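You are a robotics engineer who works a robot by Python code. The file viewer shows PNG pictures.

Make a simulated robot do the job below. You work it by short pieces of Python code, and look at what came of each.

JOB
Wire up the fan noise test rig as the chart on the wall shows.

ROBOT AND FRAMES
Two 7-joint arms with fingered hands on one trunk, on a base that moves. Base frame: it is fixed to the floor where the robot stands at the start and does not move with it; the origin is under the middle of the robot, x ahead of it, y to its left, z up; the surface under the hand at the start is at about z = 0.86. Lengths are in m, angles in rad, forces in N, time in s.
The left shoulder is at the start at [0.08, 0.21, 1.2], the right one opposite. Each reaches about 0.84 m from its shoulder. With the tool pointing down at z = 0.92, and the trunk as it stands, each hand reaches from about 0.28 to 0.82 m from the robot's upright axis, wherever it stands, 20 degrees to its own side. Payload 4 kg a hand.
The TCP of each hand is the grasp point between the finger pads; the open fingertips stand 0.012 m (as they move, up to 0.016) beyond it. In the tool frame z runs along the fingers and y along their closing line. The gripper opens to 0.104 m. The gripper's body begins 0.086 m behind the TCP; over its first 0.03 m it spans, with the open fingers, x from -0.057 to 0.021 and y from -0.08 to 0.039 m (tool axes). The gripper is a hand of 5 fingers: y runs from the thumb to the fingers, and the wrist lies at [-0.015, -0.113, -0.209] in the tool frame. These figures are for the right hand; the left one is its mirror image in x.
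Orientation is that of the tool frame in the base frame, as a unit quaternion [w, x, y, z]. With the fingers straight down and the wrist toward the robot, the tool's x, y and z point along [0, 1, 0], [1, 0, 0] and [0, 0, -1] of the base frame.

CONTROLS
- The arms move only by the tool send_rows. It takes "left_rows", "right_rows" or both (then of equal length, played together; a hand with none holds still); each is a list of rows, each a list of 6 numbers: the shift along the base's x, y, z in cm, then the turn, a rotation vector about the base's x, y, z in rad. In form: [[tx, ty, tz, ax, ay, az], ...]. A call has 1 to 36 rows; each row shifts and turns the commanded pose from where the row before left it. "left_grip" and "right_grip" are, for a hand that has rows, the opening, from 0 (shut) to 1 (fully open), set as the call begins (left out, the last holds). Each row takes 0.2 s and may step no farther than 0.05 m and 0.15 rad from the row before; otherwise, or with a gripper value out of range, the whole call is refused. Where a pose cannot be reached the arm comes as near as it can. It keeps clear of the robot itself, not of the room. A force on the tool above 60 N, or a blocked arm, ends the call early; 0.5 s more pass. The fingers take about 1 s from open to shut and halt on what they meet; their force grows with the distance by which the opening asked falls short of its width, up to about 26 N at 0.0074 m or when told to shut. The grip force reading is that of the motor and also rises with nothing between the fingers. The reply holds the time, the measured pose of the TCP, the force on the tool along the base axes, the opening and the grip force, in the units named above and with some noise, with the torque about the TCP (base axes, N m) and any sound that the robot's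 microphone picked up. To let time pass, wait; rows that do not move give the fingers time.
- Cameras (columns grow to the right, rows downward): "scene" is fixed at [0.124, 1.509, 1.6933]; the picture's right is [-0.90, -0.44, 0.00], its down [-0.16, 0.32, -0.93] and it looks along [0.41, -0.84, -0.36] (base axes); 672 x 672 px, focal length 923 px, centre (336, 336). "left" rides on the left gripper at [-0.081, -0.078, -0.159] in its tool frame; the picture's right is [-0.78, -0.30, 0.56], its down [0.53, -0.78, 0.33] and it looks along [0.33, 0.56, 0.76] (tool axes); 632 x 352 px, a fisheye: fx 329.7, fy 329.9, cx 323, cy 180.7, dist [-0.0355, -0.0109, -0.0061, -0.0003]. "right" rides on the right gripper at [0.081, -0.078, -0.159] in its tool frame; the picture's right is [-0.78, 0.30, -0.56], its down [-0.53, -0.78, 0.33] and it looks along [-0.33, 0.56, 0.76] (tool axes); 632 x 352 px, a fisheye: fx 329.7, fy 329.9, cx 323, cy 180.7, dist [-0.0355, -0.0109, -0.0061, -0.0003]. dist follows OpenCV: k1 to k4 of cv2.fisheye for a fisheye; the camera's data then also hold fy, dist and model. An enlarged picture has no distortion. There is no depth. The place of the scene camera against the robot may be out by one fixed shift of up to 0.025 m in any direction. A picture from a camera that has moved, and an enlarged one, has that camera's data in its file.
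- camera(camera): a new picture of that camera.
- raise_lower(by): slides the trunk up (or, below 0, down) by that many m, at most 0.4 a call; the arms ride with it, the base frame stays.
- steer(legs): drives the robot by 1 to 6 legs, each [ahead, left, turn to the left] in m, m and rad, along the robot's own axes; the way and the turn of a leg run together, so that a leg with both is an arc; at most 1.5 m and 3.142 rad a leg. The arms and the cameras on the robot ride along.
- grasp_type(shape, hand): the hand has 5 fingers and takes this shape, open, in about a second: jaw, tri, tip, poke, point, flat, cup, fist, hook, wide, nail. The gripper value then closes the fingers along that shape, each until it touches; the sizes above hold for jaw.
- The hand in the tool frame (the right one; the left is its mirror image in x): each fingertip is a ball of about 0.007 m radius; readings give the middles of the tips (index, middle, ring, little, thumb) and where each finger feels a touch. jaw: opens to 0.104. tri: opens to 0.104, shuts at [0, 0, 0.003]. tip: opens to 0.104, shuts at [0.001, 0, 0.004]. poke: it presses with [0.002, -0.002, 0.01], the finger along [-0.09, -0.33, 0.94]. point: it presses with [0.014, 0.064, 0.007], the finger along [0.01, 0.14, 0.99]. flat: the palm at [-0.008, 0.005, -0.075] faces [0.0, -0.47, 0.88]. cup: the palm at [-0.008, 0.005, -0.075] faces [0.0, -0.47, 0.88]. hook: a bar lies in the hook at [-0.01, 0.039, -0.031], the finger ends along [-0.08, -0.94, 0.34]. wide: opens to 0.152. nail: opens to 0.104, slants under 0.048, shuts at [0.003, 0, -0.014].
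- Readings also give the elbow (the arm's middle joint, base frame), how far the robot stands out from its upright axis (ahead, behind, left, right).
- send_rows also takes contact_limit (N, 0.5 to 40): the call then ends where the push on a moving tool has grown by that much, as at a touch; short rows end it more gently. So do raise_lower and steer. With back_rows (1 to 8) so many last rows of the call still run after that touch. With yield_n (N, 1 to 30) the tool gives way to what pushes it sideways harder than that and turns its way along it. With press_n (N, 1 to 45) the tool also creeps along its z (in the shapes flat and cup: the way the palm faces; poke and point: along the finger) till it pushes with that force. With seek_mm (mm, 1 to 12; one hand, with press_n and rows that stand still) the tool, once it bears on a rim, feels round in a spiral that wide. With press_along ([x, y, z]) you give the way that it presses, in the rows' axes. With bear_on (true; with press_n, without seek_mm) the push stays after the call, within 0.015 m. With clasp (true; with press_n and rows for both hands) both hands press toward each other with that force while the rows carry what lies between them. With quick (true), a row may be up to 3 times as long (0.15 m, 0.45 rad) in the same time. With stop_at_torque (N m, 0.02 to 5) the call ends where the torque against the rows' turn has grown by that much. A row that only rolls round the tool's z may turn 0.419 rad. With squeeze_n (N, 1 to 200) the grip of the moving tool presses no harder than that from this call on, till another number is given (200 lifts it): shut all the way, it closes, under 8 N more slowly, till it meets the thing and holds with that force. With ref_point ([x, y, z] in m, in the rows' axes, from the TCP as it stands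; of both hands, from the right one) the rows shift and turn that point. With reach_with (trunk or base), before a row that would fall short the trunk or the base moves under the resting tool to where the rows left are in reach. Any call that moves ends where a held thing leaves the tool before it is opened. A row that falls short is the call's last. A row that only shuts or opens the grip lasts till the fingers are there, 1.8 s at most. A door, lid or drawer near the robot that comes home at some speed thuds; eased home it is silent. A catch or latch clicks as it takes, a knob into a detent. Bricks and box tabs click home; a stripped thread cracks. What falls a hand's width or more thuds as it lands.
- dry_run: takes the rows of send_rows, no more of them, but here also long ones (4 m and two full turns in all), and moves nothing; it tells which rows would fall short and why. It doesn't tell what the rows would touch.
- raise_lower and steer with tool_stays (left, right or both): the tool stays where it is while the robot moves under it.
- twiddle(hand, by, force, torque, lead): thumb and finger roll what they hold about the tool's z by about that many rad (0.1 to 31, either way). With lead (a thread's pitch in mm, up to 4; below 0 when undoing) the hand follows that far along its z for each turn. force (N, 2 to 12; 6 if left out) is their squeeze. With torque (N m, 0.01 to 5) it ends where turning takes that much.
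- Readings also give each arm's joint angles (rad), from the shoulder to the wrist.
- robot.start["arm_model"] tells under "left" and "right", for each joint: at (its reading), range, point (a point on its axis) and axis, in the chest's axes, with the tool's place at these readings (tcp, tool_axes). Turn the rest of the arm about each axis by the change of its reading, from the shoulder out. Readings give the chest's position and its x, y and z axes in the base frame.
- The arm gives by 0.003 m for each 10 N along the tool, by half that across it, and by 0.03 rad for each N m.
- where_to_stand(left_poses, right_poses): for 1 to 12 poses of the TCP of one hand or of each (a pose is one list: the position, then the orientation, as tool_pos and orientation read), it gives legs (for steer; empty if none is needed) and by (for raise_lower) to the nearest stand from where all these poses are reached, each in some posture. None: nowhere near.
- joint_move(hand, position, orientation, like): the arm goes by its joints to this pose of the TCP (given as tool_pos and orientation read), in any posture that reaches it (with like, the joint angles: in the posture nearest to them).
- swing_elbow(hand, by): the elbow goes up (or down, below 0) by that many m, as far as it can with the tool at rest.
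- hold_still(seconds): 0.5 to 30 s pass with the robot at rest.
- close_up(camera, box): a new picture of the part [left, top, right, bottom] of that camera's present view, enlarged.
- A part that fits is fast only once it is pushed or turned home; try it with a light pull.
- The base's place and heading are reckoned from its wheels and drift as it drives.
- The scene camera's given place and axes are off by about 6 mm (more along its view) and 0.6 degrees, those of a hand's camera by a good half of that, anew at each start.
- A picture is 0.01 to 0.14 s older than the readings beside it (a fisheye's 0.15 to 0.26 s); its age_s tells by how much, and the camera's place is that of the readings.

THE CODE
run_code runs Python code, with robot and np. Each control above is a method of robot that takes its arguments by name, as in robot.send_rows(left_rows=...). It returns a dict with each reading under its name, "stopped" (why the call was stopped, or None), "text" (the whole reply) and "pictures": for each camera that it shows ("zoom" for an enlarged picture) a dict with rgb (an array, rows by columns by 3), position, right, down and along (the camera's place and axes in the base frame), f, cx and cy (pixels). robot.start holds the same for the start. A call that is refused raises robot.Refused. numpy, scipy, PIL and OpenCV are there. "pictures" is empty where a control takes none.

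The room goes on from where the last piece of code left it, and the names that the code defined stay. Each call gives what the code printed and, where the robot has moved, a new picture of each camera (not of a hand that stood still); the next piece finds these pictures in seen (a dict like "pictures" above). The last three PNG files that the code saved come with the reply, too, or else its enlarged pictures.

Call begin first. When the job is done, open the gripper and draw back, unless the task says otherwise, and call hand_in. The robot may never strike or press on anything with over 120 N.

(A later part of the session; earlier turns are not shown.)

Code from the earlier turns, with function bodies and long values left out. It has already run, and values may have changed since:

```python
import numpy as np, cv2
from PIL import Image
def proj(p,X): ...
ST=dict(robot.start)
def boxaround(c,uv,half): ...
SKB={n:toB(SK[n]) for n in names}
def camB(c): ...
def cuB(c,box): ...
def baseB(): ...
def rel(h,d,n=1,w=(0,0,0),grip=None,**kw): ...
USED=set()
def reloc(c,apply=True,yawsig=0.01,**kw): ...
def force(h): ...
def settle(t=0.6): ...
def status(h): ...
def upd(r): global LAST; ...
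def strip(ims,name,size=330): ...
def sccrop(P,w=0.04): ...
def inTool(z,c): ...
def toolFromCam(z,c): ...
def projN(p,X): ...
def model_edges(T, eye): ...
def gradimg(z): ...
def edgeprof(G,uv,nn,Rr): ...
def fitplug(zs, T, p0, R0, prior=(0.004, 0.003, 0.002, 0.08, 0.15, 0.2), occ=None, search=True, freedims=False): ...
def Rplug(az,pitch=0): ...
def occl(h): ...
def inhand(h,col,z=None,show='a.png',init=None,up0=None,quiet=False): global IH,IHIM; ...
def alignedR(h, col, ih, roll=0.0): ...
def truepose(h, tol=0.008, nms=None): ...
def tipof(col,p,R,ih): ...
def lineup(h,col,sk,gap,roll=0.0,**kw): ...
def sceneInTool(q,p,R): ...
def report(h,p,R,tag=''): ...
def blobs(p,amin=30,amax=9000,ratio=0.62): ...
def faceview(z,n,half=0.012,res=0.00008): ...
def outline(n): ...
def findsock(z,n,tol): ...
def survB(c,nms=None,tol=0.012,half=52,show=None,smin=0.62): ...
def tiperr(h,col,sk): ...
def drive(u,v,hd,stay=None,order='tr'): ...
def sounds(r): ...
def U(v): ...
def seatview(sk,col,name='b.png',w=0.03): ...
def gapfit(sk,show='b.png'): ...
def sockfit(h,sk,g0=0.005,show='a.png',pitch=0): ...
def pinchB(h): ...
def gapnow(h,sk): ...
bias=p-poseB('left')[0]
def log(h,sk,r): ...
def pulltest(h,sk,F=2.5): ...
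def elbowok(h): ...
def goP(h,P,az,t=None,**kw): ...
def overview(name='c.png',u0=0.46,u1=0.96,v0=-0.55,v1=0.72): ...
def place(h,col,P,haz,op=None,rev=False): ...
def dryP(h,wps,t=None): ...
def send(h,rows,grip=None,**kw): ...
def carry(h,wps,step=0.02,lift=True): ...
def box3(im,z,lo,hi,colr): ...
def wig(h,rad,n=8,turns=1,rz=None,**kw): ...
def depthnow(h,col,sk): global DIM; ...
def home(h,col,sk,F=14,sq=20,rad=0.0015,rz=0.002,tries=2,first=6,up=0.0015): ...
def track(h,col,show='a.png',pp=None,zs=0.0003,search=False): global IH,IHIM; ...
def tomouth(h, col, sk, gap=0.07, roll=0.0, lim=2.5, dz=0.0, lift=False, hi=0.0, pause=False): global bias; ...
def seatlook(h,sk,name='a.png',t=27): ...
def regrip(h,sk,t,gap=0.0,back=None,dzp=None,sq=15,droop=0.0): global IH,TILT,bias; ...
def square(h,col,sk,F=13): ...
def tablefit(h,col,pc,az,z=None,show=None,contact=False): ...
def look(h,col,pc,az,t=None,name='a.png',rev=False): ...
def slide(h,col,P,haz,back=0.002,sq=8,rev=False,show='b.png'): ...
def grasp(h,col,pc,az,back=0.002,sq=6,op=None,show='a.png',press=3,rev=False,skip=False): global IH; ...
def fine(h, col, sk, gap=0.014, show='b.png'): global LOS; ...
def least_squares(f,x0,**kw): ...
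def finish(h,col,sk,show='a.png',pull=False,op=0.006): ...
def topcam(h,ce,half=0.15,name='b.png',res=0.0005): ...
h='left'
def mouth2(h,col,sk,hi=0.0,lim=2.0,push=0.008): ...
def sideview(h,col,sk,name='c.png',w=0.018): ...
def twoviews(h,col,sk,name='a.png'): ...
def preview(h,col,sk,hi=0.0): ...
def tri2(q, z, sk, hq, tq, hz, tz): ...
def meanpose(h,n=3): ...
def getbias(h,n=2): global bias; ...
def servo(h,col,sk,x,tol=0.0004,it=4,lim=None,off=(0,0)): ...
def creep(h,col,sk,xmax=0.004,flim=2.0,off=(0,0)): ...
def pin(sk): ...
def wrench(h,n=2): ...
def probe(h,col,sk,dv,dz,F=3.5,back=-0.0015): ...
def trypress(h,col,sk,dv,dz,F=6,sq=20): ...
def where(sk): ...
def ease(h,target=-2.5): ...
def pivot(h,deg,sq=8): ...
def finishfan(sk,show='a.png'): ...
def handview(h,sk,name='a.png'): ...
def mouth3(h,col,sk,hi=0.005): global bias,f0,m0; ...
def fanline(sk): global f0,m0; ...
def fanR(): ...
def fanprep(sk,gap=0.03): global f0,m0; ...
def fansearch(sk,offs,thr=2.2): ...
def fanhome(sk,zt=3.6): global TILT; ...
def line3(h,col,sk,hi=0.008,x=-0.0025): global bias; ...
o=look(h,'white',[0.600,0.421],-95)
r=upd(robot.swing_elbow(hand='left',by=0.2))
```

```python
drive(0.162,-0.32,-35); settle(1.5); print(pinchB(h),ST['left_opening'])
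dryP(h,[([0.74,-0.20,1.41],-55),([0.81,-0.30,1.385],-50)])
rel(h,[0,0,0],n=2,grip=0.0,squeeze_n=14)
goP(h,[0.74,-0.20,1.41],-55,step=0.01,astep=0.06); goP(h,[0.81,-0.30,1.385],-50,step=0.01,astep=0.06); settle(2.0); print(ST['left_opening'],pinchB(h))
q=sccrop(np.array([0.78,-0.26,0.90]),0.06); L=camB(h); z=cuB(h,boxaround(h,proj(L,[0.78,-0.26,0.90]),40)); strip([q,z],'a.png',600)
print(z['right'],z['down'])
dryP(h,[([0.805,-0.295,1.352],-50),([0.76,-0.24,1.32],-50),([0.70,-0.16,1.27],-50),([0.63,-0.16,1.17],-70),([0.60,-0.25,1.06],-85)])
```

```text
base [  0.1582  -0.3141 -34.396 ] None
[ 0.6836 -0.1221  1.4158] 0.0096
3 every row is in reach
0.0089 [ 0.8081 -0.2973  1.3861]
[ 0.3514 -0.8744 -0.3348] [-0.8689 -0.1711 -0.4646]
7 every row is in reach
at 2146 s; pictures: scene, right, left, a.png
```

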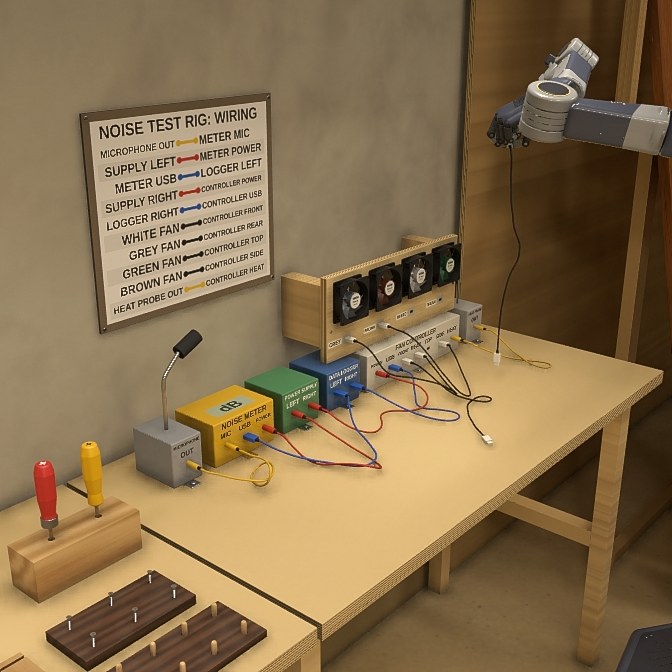

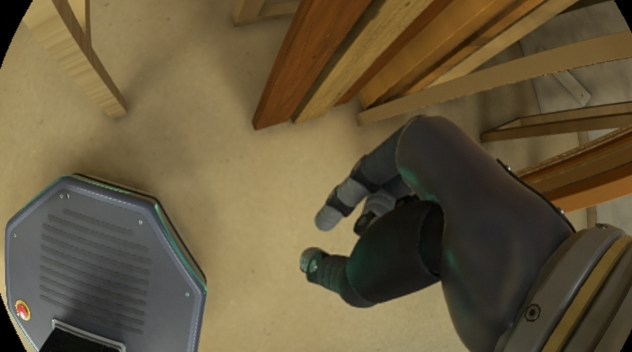

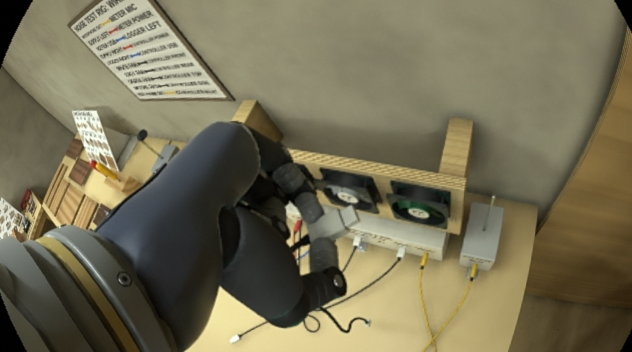

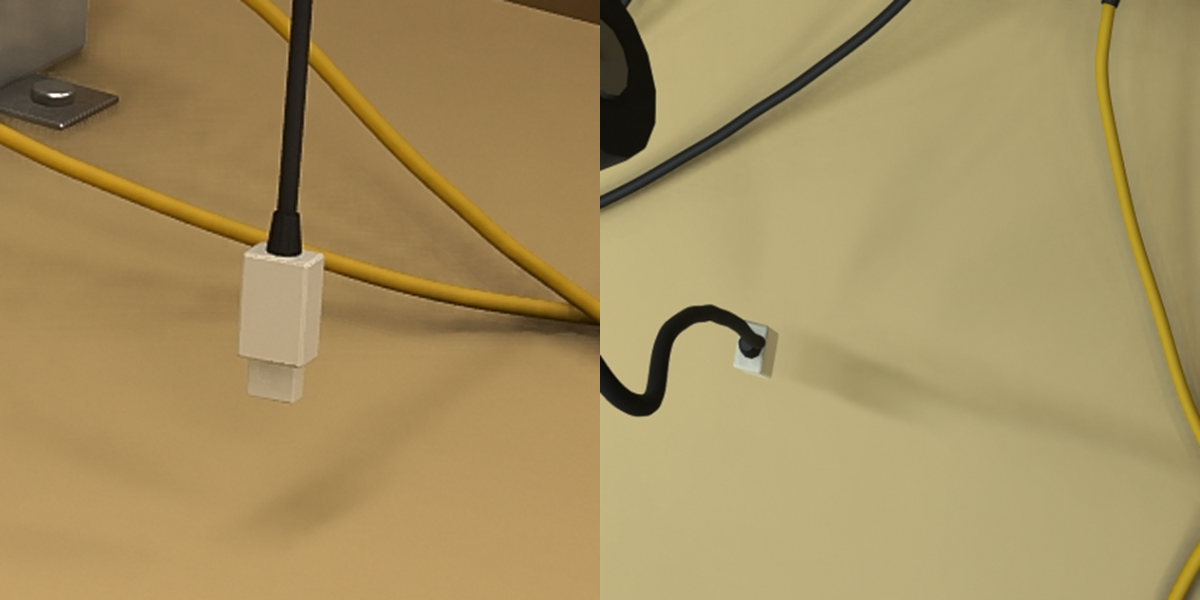

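```python
goP(h,[0.80,-0.325,1.375],-50,step=0.008); settle(1.5)
goP(h,[0.798,-0.318,1.348],-50,step=0.005); goP(h,[0.77,-0.24,1.32],-50,step=0.008); goP(h,[0.725,-0.13,1.27],-50,step=0.01); settle(0.5)
Image.fromarray(sccrop(np.array([0.765,-0.25,0.88]),0.07)['rgb']).save('a.png')
goP(h,[0.63,-0.15,1.20],-70,step=0.015); goP(h,[0.59,-0.25,1.08],-85,step=0.015); print(elbowok(h))
r=upd(robot.raise_lower(by=1.2615-ST['chest position'][2],tool_stays='left')); print(r['stopped'],ST['chest position'],pinchB(h),elbowok(h),ST['left_opening'])
dryP(h,[([0.575,-0.34,0.96],-90),([0.57,-0.40,0.868],-95)])
```

```text
[ 0.2047 -0.282   1.2   ]
None [0.0596, -0.3498, 1.3081] [ 0.5891 -0.2497  1.0791] [ 0.3144 -0.1894  1.0103] 0.0082
3 every row is in reach
at 2169 s; pictures: scene, right, left, a.png
```

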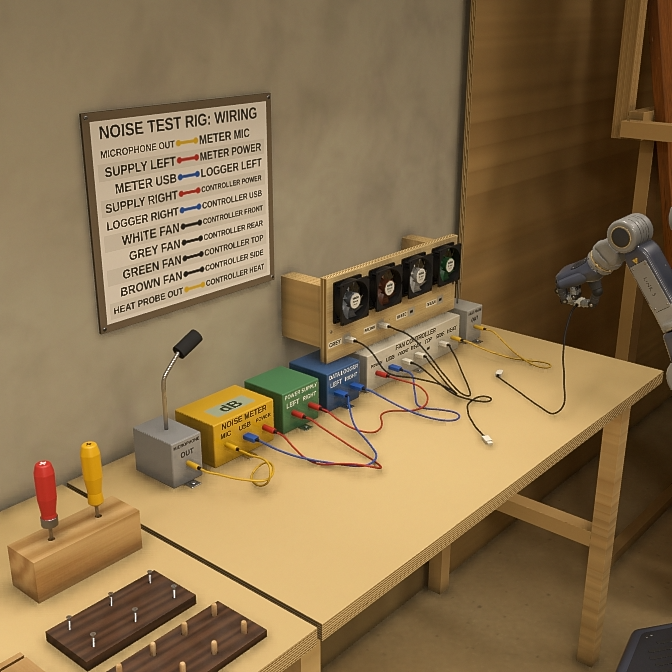

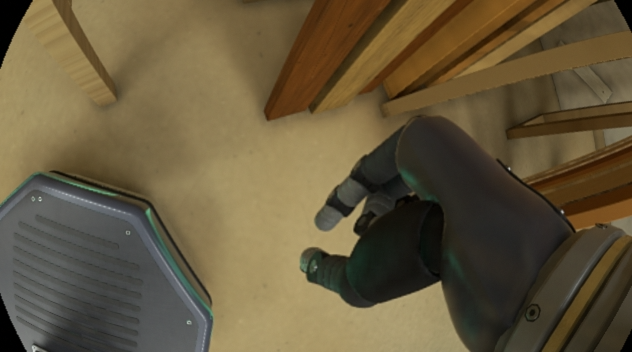

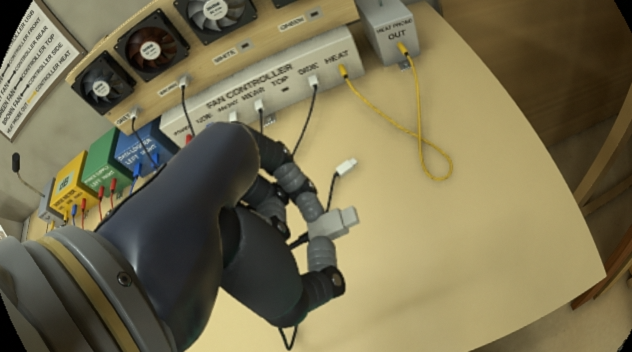

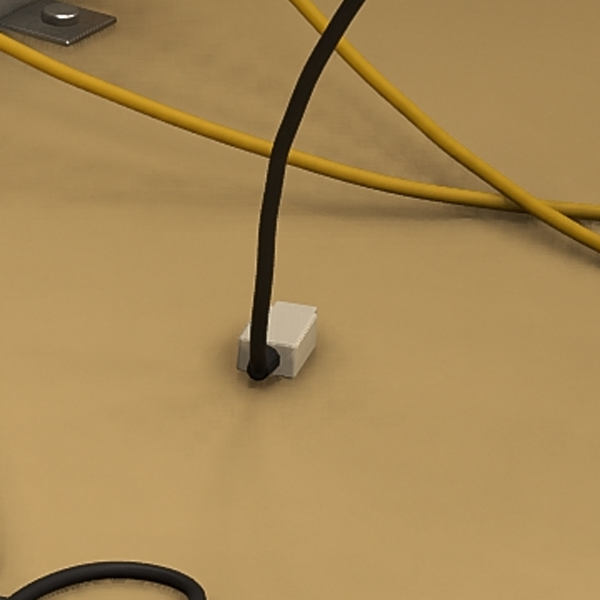

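```python
goP(h,[0.585,-0.34,0.96],-90,step=0.015)
r=upd(robot.raise_lower(by=1.2615-ST['chest position'][2],tool_stays='left')); print(r['stopped'],ST['chest position'],pinchB(h),elbowok(h),ST['left_opening'])
goP(h,[0.585,-0.40,0.878],-85,step=0.012); r=rel(h,[0,0,-0.012],n=6,contact_limit=2.5)
rel(h,[0,0,0],n=4,grip=0.026/0.104); rel(h,[0,0,0.015],n=2); settle(0.5)
c2,a2,_=tablefit(h,'white',pinchB(h),-85,show='b.png'); C2=(c2,a2)
rel(h,[0,0,0.06],n=3); TILT=27
goP(h,[0.78,-0.22,0.99],-10,t=27); settle(); reloc(h,tol=0.025); print(baseB()); overview('c.png')
o=look(h,'white',[0.765,-0.245],-60); print(o)
```

```text
None [0.0603, -0.35, 1.2627] [ 0.5846 -0.3394  0.9606] [ 0.2234 -0.246   0.9952] 0.0086
tablefit [ 0.587  -0.4062  0.8656] -85.4 inl 0.83 rel. pinch mm [  5.1   1.6 -18. ]
reloc ['cTOP', 'WHITE', 'GREEN'] du,dv mm [-6.3  3.6] yaw deg 0.03 dz 1.6 maxres mm 0.22
[  0.1645  -0.3172 -34.4224]
white centre [ 0.7766 -0.256 ] az -71.75 len 0.0303 wid 0.0142
look fit [ 0.7735 -0.2523  0.8652] -71.7 inl 0.80
(array([ 0.7735, -0.2523,  0.8652]), np.float64(-71.68475744671234))
at 2191 s; pictures: scene, right, left, b.png, c.png, a.png
```

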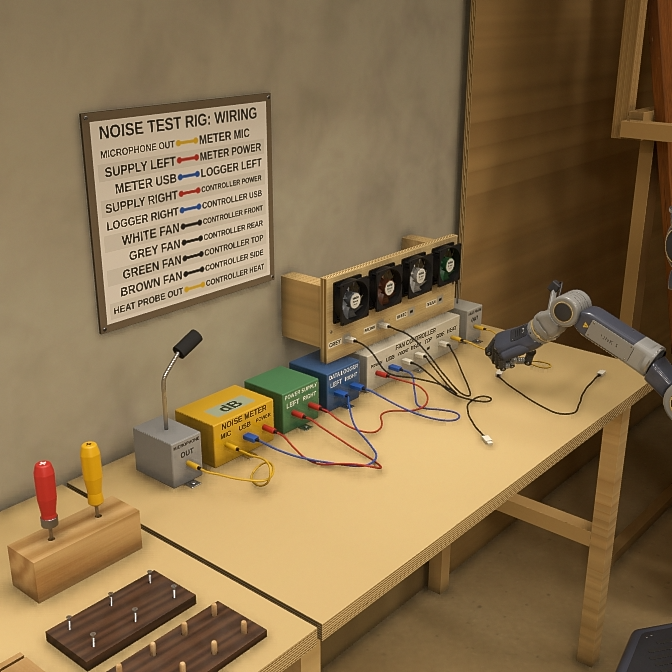

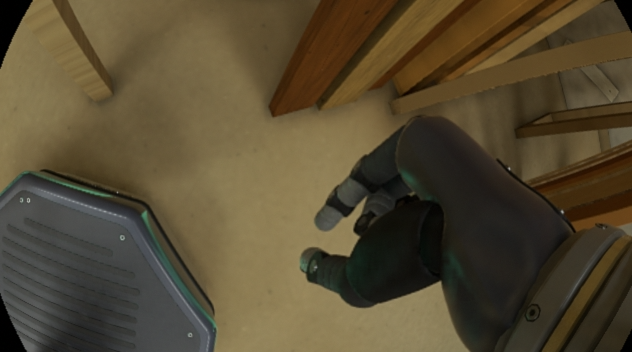

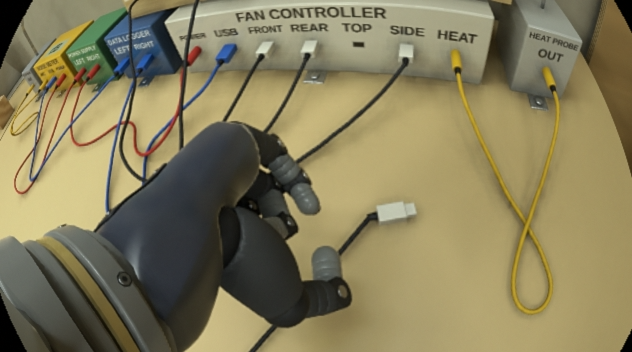

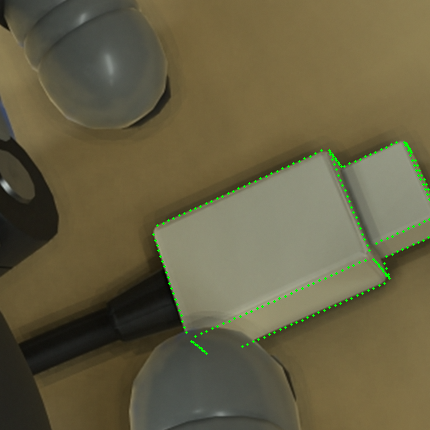

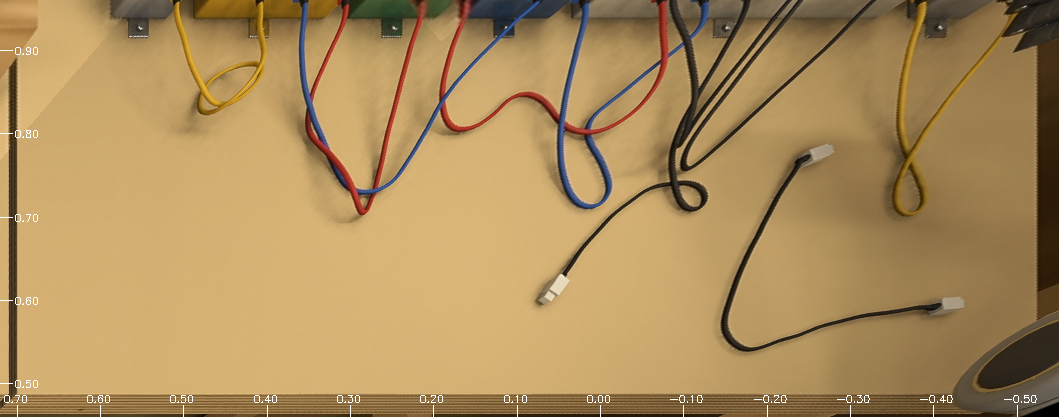

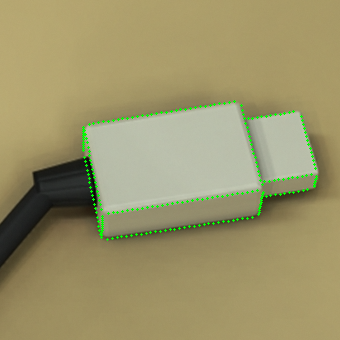

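```python
pc,az=grasp(h,'white',*o,back=0.004,sq=10,show='b.png')
if 0.007<ST['left_opening']<0.0115:
    ok=carry(h,[([0.78,-0.235,0.91],-25),([0.81,-0.205,0.915],0)])
    if ok: g=mouth3(h,'white','cTOP',hi=0.008); handview(h,'cTOP','c.png')
```

```text
tips mid [ 0.7709 -0.2475  0.8694] want [ 0.7722 -0.2485  0.8683]
tablefit [ 0.7742 -0.251   0.8654] -71.8 inl 0.82 rel. pinch mm [ 5.1  1.3 -4.2]
left open 0.0091 grip 9.8 tips [-0.0039, 0.0114, -0.0127] [-0.003, -0.0141, -0.0148] touch [[-0.0019, 0.0062, -0.0101], None, None, None, [-0.0018, -0.0079, -0.0129]] F [-0.3  0.5  2.4]
tablefit [ 0.7745 -0.252   0.8656] -76.0 inl 0.88 rel. pinch mm [ 4.8  0.4 -3.2]
 front (fwd,left,up) mm [15.7 -0.8 -3.3] yaw -4.3 pitch -0.1 roll 0.8
carried, opening 0.0087
track inl 0.87 front (fwd,left,up) mm [15.9  0.  -3.6] yaw -2.1 pitch -1.3 roll -2.8
track inl 0.77 front (fwd,left,up) mm [15.5 -0.3 -4.2] yaw -0.9 pitch -2.2 roll -0.3
track inl 0.91 front (fwd,left,up) mm [15.8  0.4 -4.4] yaw -0.9 pitch -1.1 roll 1.6
truepose ['cTOP', 'WHITE'] shift mm [ 1.  -0.8 -1.3] vs tcp reading [ 1.1 -0.4 -0.8] maxres 0.12
tip-socket mm [-68.1   1.4   6.3] axis [ 1.    -0.005  0.016] open 0.009
servo 1 [-13.2  -1.   -0.2]
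track inl 0.93 front (fwd,left,up) mm [15.7  0.3 -4.4] yaw -1.1 pitch 0.4 roll -3.4
fine: tip-socket [-13.   -0.8   1. ] score 0.94 socket shift [ 0.1 -0.1  0. ]
v by picture -0.4, by readings -1.2
servo 2 [-3.1 -0.9  0.2]
tip [-1.4  1.1  0.5] F [ 0.4 -0.1  0. ]
tip [-0.7  0.   0.4] F [ 0.4 -0.6 -0.1]
tip [ 1.3  0.1 -0.3] F [-0.4 -0.5 -0.3]
tip [ 1.1 -1.   0.7] F [-2.4  0.2  0. ]
mouth gap 8.5 (0.93)
px/mm: u [ 34.2 -11. ] v [-12.5 -30.8] z [ -0.6 -16.2]
at 2222 s; pictures: scene, left, b.png, a.png, c.png
```

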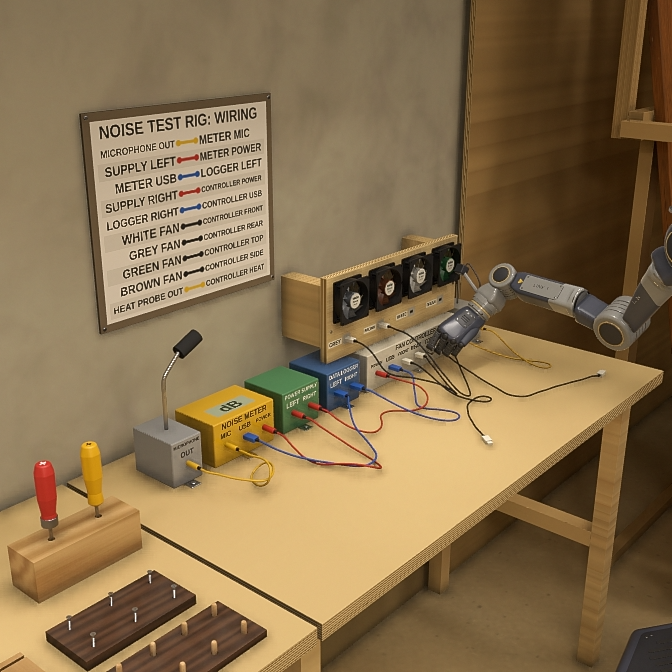

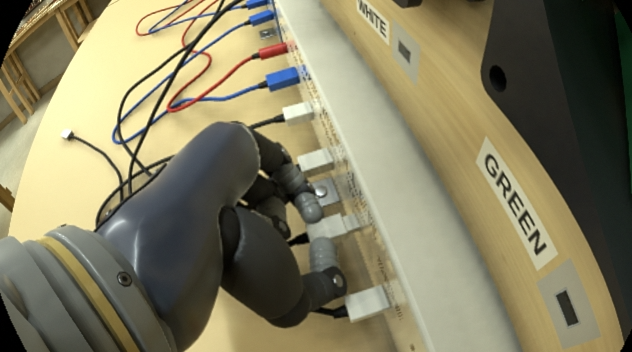

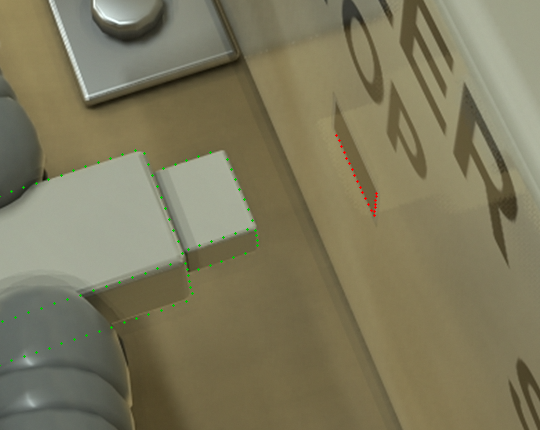

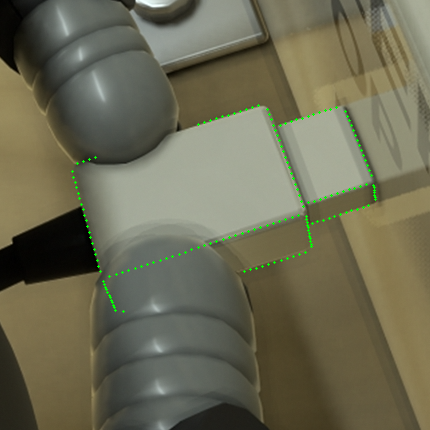

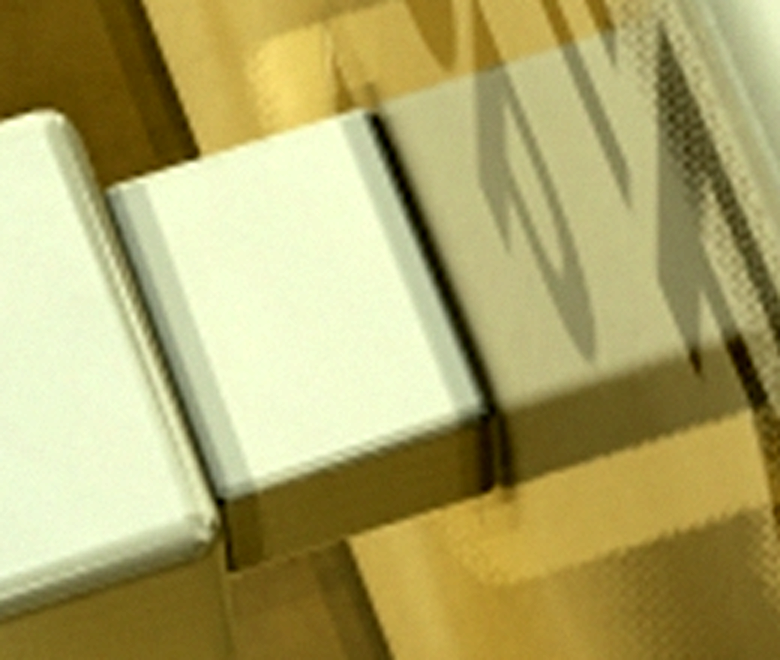

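```python
e0=tiperr(h,'white','cTOP')+bias*1000; print(e0)
rel(h,[-0.004,0,0],n=2); off=((e0[1]+1.7)/1000,(e0[2]-0.4)/1000)
servo(h,'white','cTOP',-0.002,tol=0.0005,it=3,off=off); f0,m0=wrench(h,1)
e,f=creep(h,'white','cTOP',xmax=0.0035,flim=1.3,off=off); print(depthnow(h,'white','cTOP')); handview(h,'cTOP','c.png')
```

```text
[ 1.0995 -1.0053  0.7384]
servo 2 [-2.3  0.9  1.2]
tip [-1.6  1.8  0.5] F [-0.5  0.3  0.1]
tip [0.2 0.4 2.2] F [-0.4  0.2  0.2]
tip [1.6 0.9 0.4] F [-0.9  0.3 -0.1]
tip [ 2.   0.8 -0.1] F [-3.6  0.5  0.3]
(np.float64(8.00322111730678), 0.9328859060402684)
px/mm: u [ 34.3 -11.1] v [-12.6 -30.9] z [ -0.7 -16.2]
at 2230 s; pictures: scene, c.png
```

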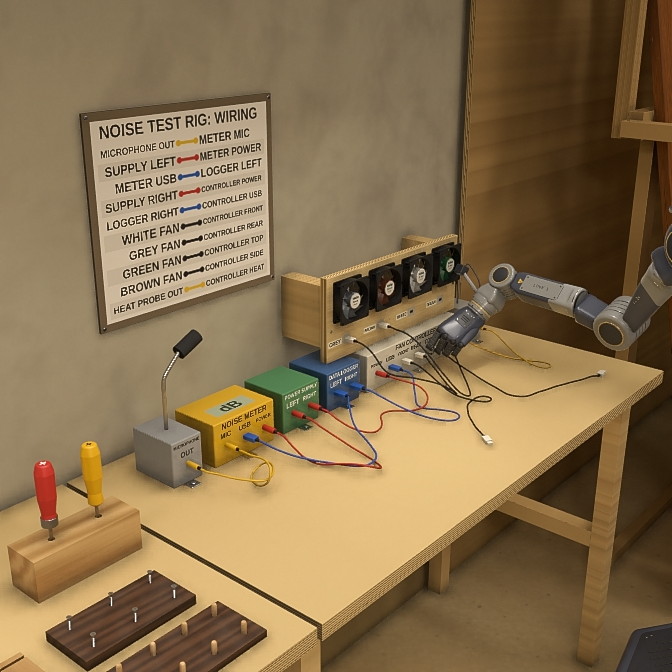

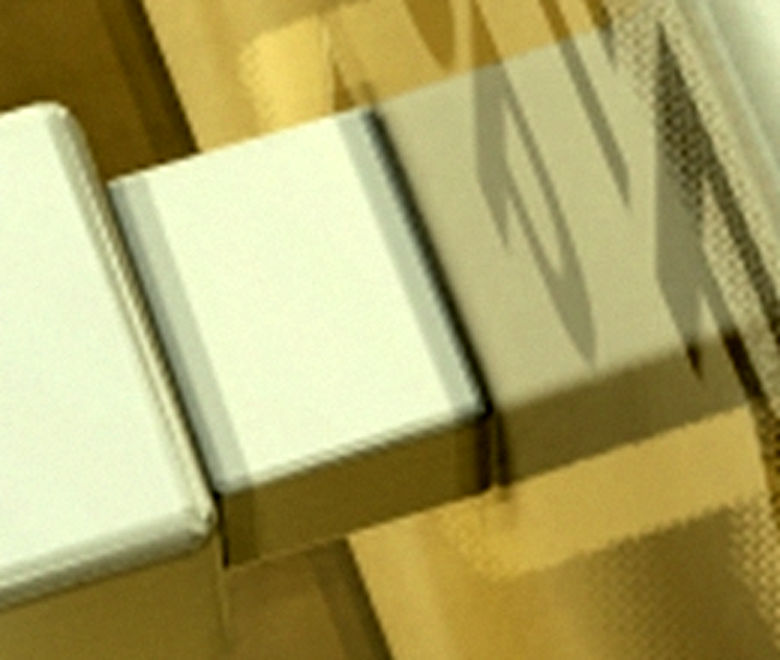

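```python
rel(h,[-0.0035,0,0],n=2); rel(h,[0,0.0018,0],n=2); settle(0.5); print(tiperr(h,'white','cTOP')+bias*1000,force(h)); status(h); handview(h,'cTOP','c.png')
```

```text
[0.0555 2.4016 0.1903] [-0.0249  0.5093 -0.2   ]
left open 0.0085 grip 5.5 tips [-0.0034, 0.0096, -0.0146] [-0.0043, -0.0139, -0.0156] touch [[-0.003, 0.0057, -0.0125], None, None, None, [-0.0045, -0.0082, -0.0153]] F [-0.   0.5 -0.2]
px/mm: u [ 34.4 -11.1] v [-12.8 -31. ] z [ -0.3 -16.3]
at 2232 s; pictures: scene, c.png
```

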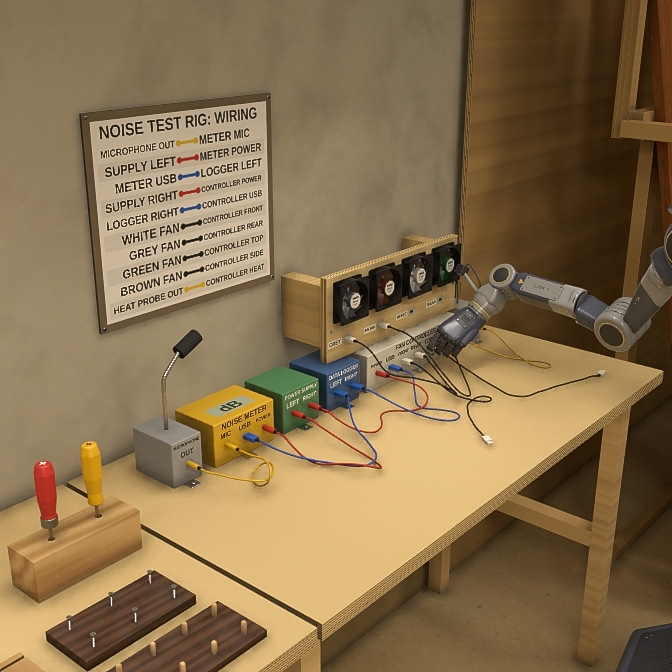

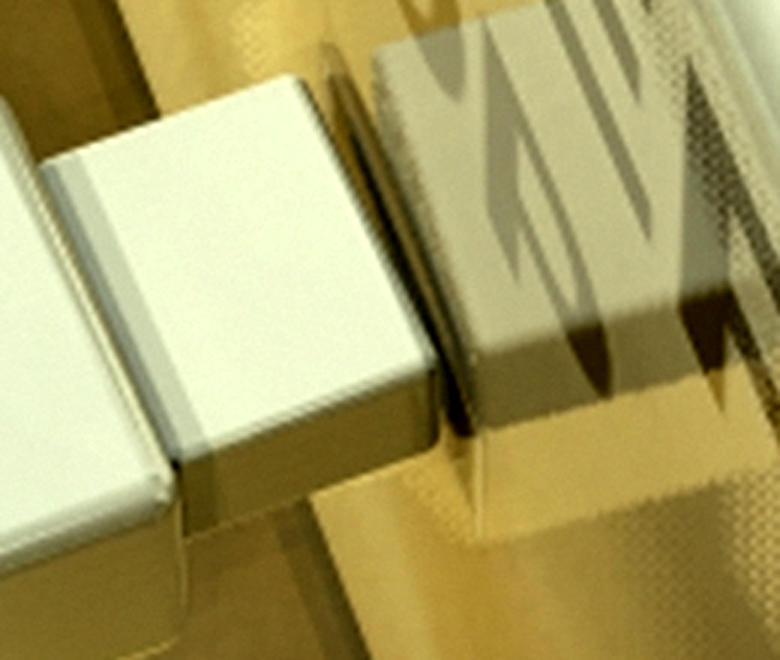

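```python
rel(h,[0,-0.0005,-0.0013],n=2); settle(0.5); a=handview(h,'cTOP',None)
rel(h,[0.003,0,0],n=4); settle(0.5); print(tiperr(h,'white','cTOP')+bias*1000,force(h),depthnow(h,'white','cTOP')); b=handview(h,'cTOP',None); Image.fromarray(np.hstack([a,b])).resize((1170,495)).save('a.png')
```

```text
px/mm: u [ 34.4 -11.1] v [-12.9 -30.8] z [ -0.2 -16.5]
[ 1.2921  2.2567 -2.3641] [-0.8977  0.2899 -0.3   ] (np.float64(8.030845204408777), 0.9261744966442953)
px/mm: u [ 34.5 -11.2] v [-12.7 -31. ] z [ -0.6 -16.5]
at 2235 s; pictures: scene, a.png
```

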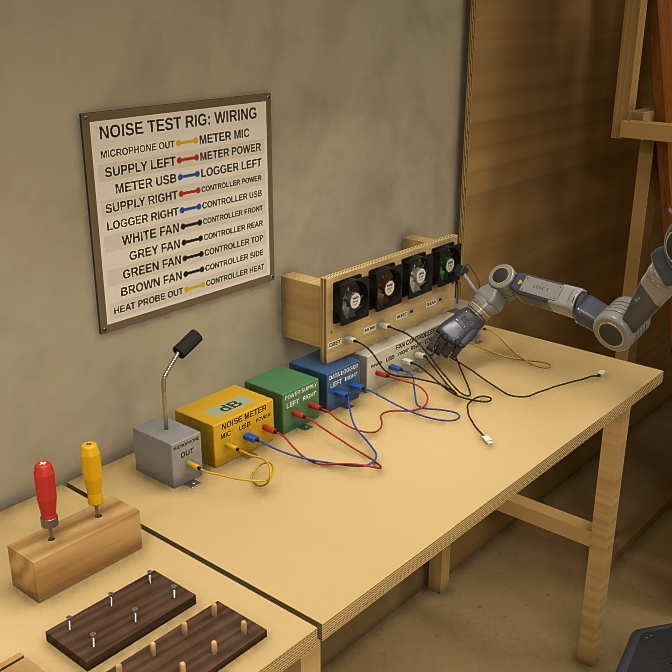

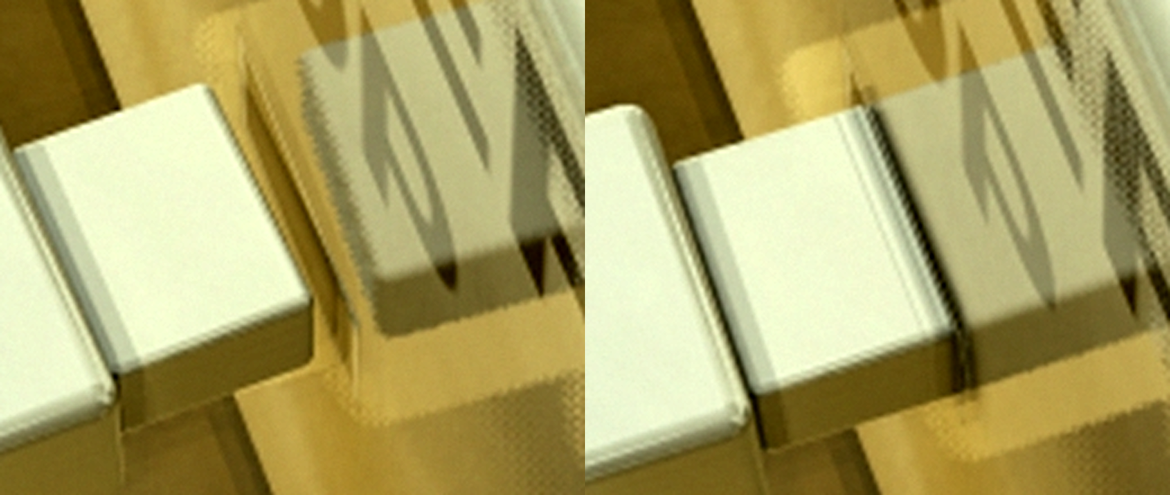

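```python
import inspect
handview(h,'cTOP','c.png'); status(h)
```

```text
px/mm: u [ 34.5 -11.2] v [-12.7 -31. ] z [ -0.6 -16.5]
left open 0.008 grip 5.8 tips [-0.003, 0.0111, -0.0127] [-0.0035, -0.0138, -0.015] touch [[-0.0036, 0.0061, -0.0127], None, None, None, [-0.0018, -0.0084, -0.0132]] F [-0.9  0.3 -0.3]
at 2235 s; pictures: c.png
```

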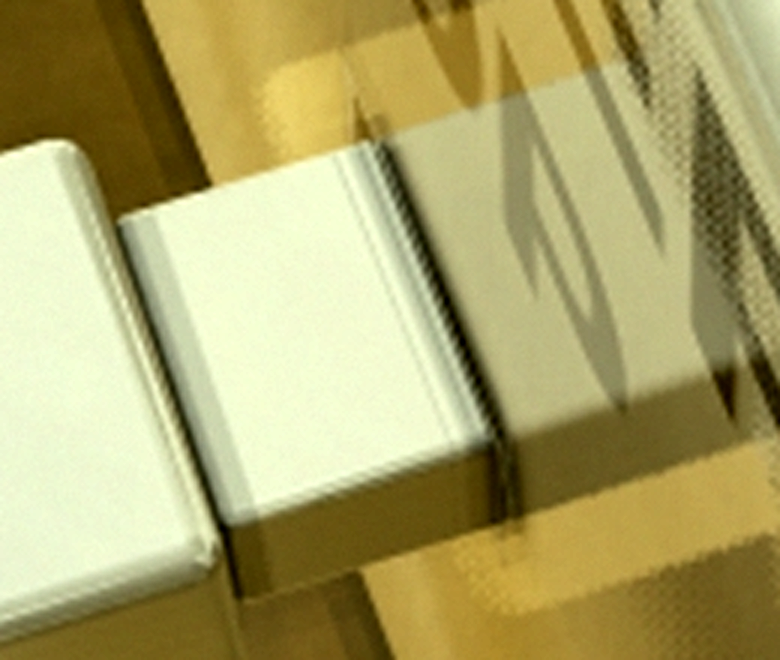

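```python
rel(h,[0,0,0],n=5,grip=0.0,squeeze_n=20)
print(((pinchB(h)+bias-SKB['cTOP'])*1000).round(1))
r=wig(h,0.001,n=6,press_n=5,grip=0.0,squeeze_n=20,press_along=U([1,0,0]))
print(((pinchB(h)+bias-SKB['cTOP'])*1000).round(1),depthnow(h,'white','cTOP'),force(h).round(1),sounds(r))
handview(h,'cTOP','c.png')
```

```text
[-21.9   1.4   3.7]
[-21.3   1.3   2.8] (np.float64(7.12802180613159), 0.9126984126984127) [-4.   1.3  0.3] []
px/mm: u [ 34.8 -11.2] v [-12.6 -31.2] z [ -0.8 -16.6]
at 2238 s; pictures: scene, c.png
```

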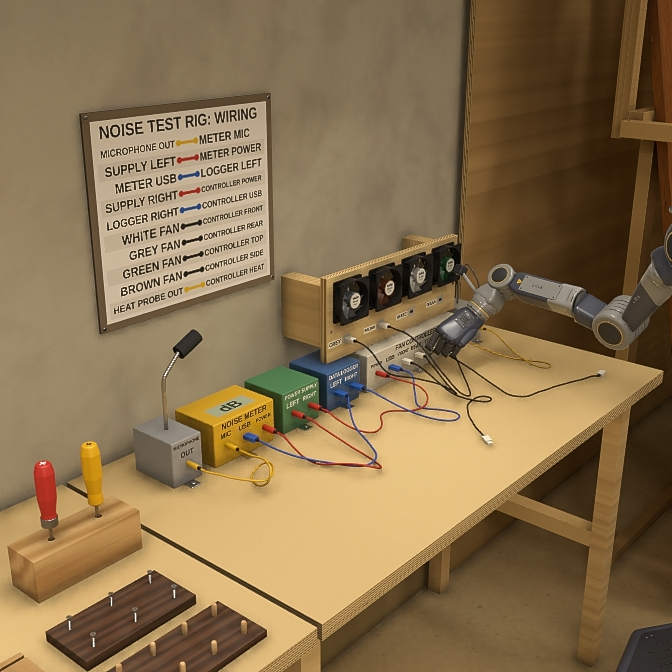

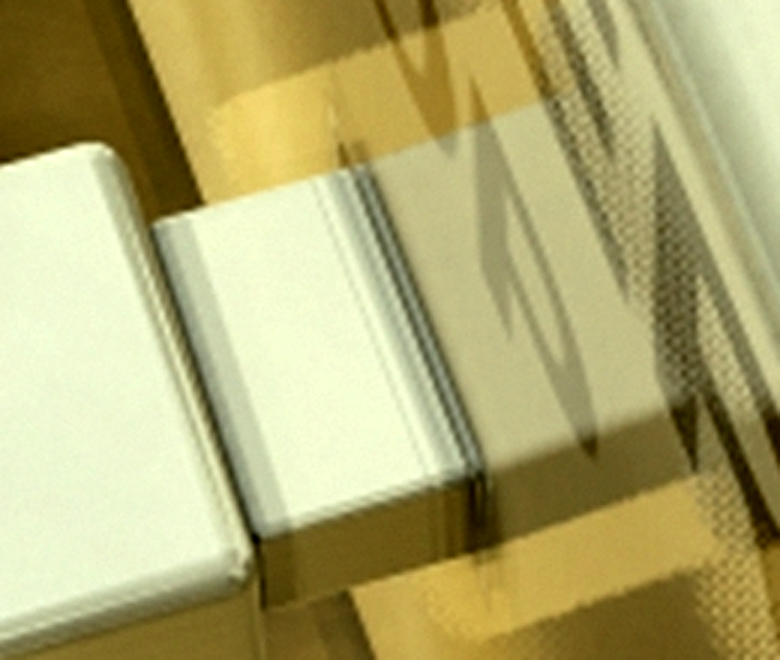

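```python
ok=home(h,'white','cTOP',up=0,rad=.001,rz=.0012,first=0); print(ok)
handview(h,'cTOP','c.png')
```

```text
pinch [-13.2   0.7   1.3] gap -0.3 (0.85) F [-11.5   1.4  -0.1] op 0.0075 g 20.6 ['heard: snap'] 
True
px/mm: u [ 34.9 -11.2] v [-11.6 -31.4] z [ -2.2 -16.2]
at 2241 s; pictures: scene, left, c.png
```

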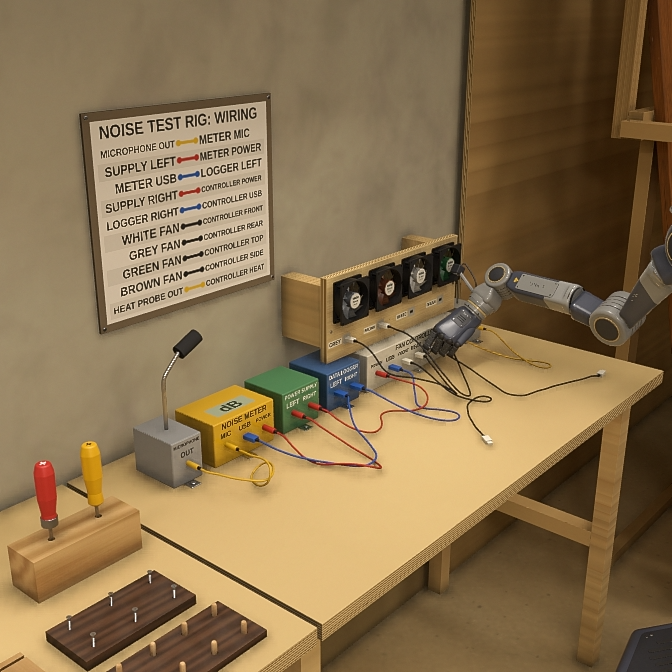

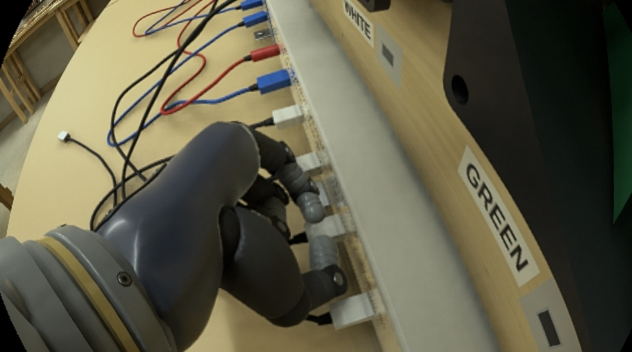

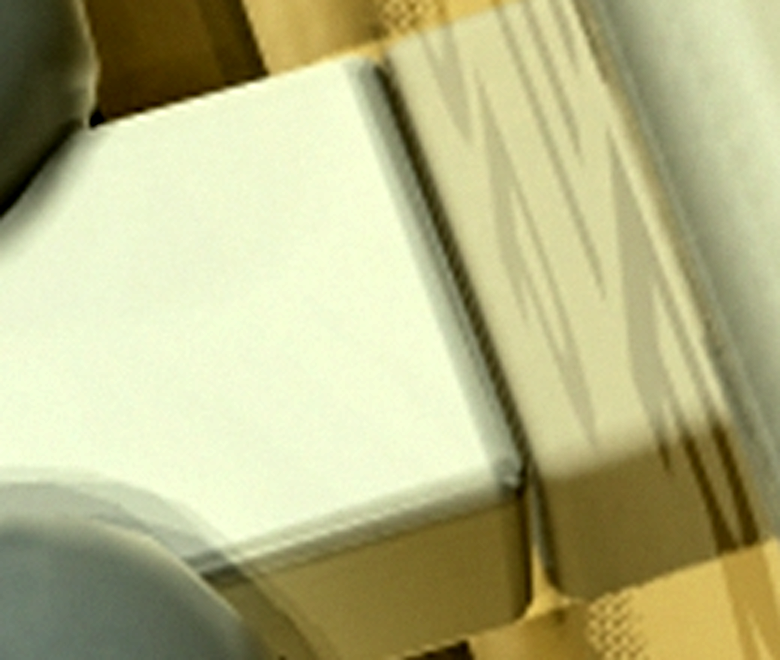

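```python
g=finish(h,'white','cTOP',op=0.005); print(g, USED)
```

```text
square [-12.9   0.9   1.2] [-13.    0.3  -0.2] gap -0.1
cTOP gap mm 0.5 score 2.7
0.0005000000000000013 {'mPOW', 'lL', 'cFRONT', 'lR', 'cREAR', 'cUSB', 'mMIC', 'BROWN', 'mic', 'sR', 'mUSB', 'sL', 'cPOW', 'cHEAT', 'GREY', 'cSIDE', 'cTOP', 'probe'}
at 2250 s; pictures: scene, left, a.png
```

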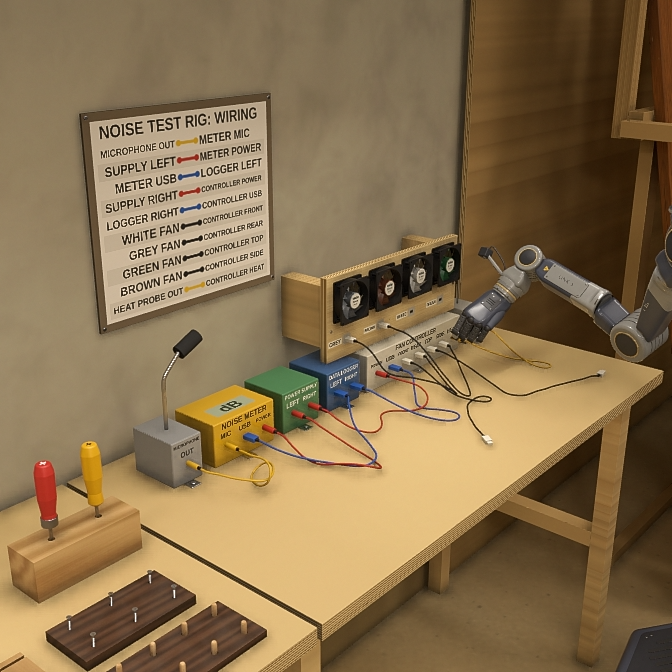

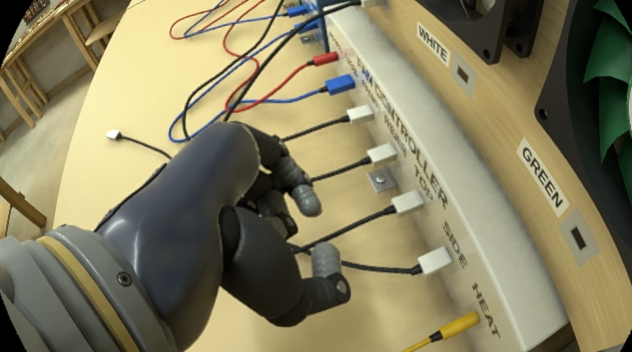

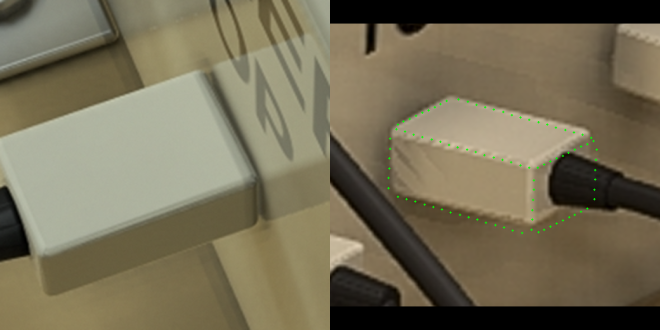

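```python
goP(h,[0.78,-0.33,1.02],-20,t=27); settle(0.5)
overview('c.png',v0=-0.55,v1=0.3)
z=cuB('scene',[370,310,620,480]); Image.fromarray(z['rgb']).save('b.png')
print(baseB())
```

```text
[  0.1645  -0.3172 -34.4224]
at 2252 s; pictures: scene, left, c.png, b.png
```

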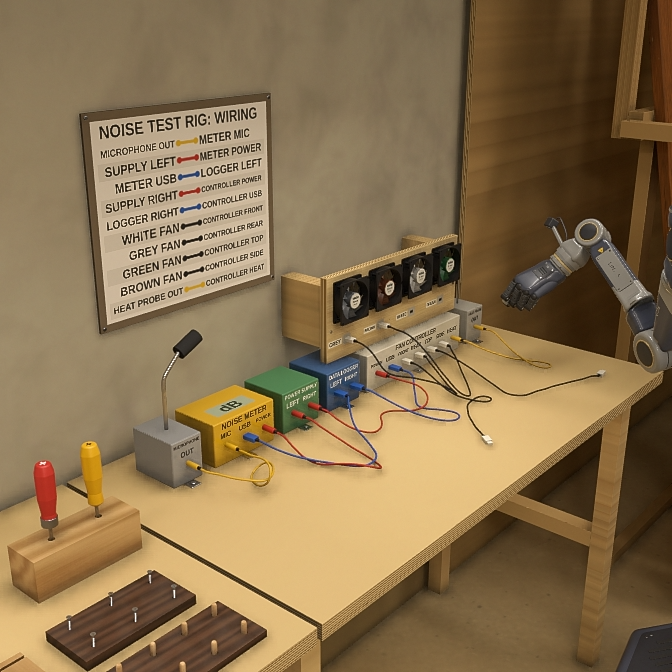

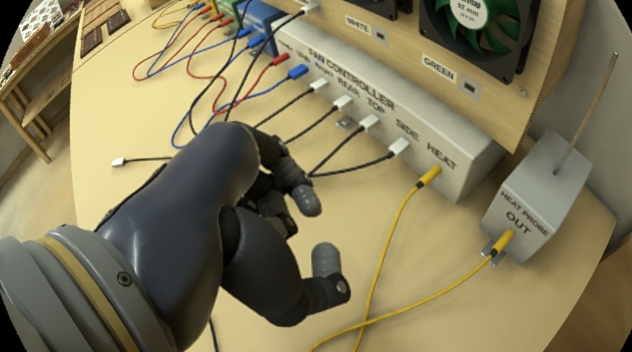

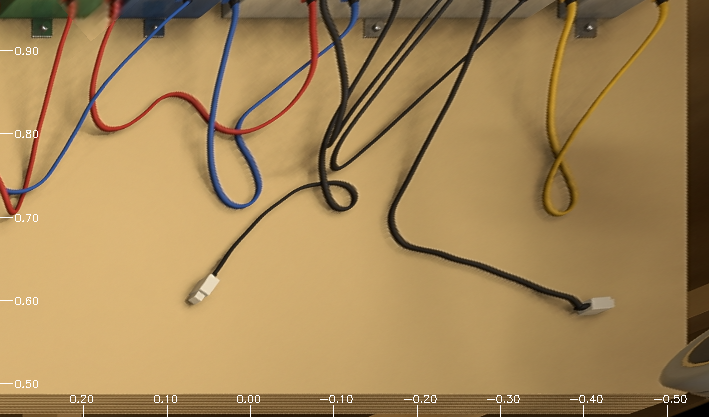

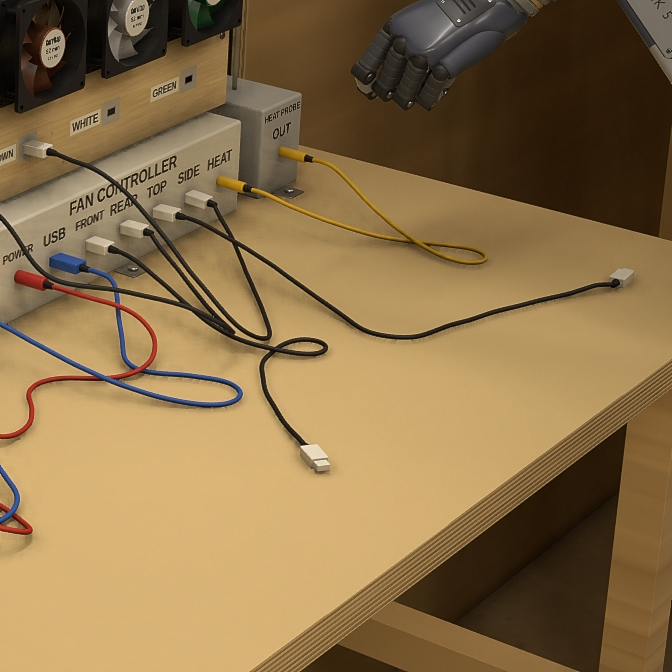

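```python
TILT=27
dryP(h,[([0.60,-0.40,0.95],-85),([0.596,-0.413,0.866],-85),([0.62,-0.40,0.95],-85),([0.82,-0.2985,0.997],0),([0.968,-0.2985,0.997],0)],t=27)
dryP(h,[([0.82,-0.2985,0.997],0),([0.968,-0.2985,0.997],0)],t=38)
```

```text
13 every row is in reach
4 every row is in reach
at 2252 s; pictures: scene
```

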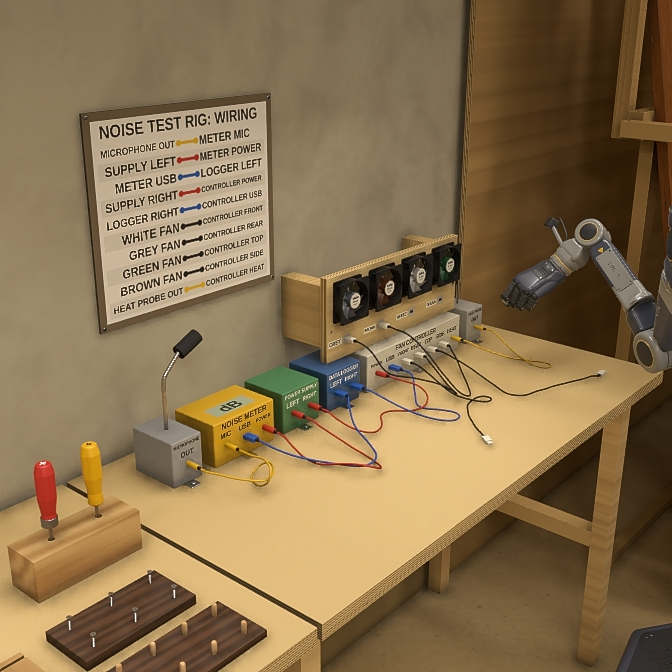

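```python
goP(h,[0.62,-0.38,0.97],-85,t=27)
o=look(h,'white',[0.596,-0.413],-85); print(o)
```

```text
white centre [ 0.5953 -0.408 ] az -85.75 len 0.0224 wid 0.0143
look fit [ 0.594  -0.4075  0.8654] -86.3 inl 0.90
(array([ 0.594 , -0.4075,  0.8654]), np.float64(-86.31958519545633))
at 2257 s; pictures: scene, left, a.png
```

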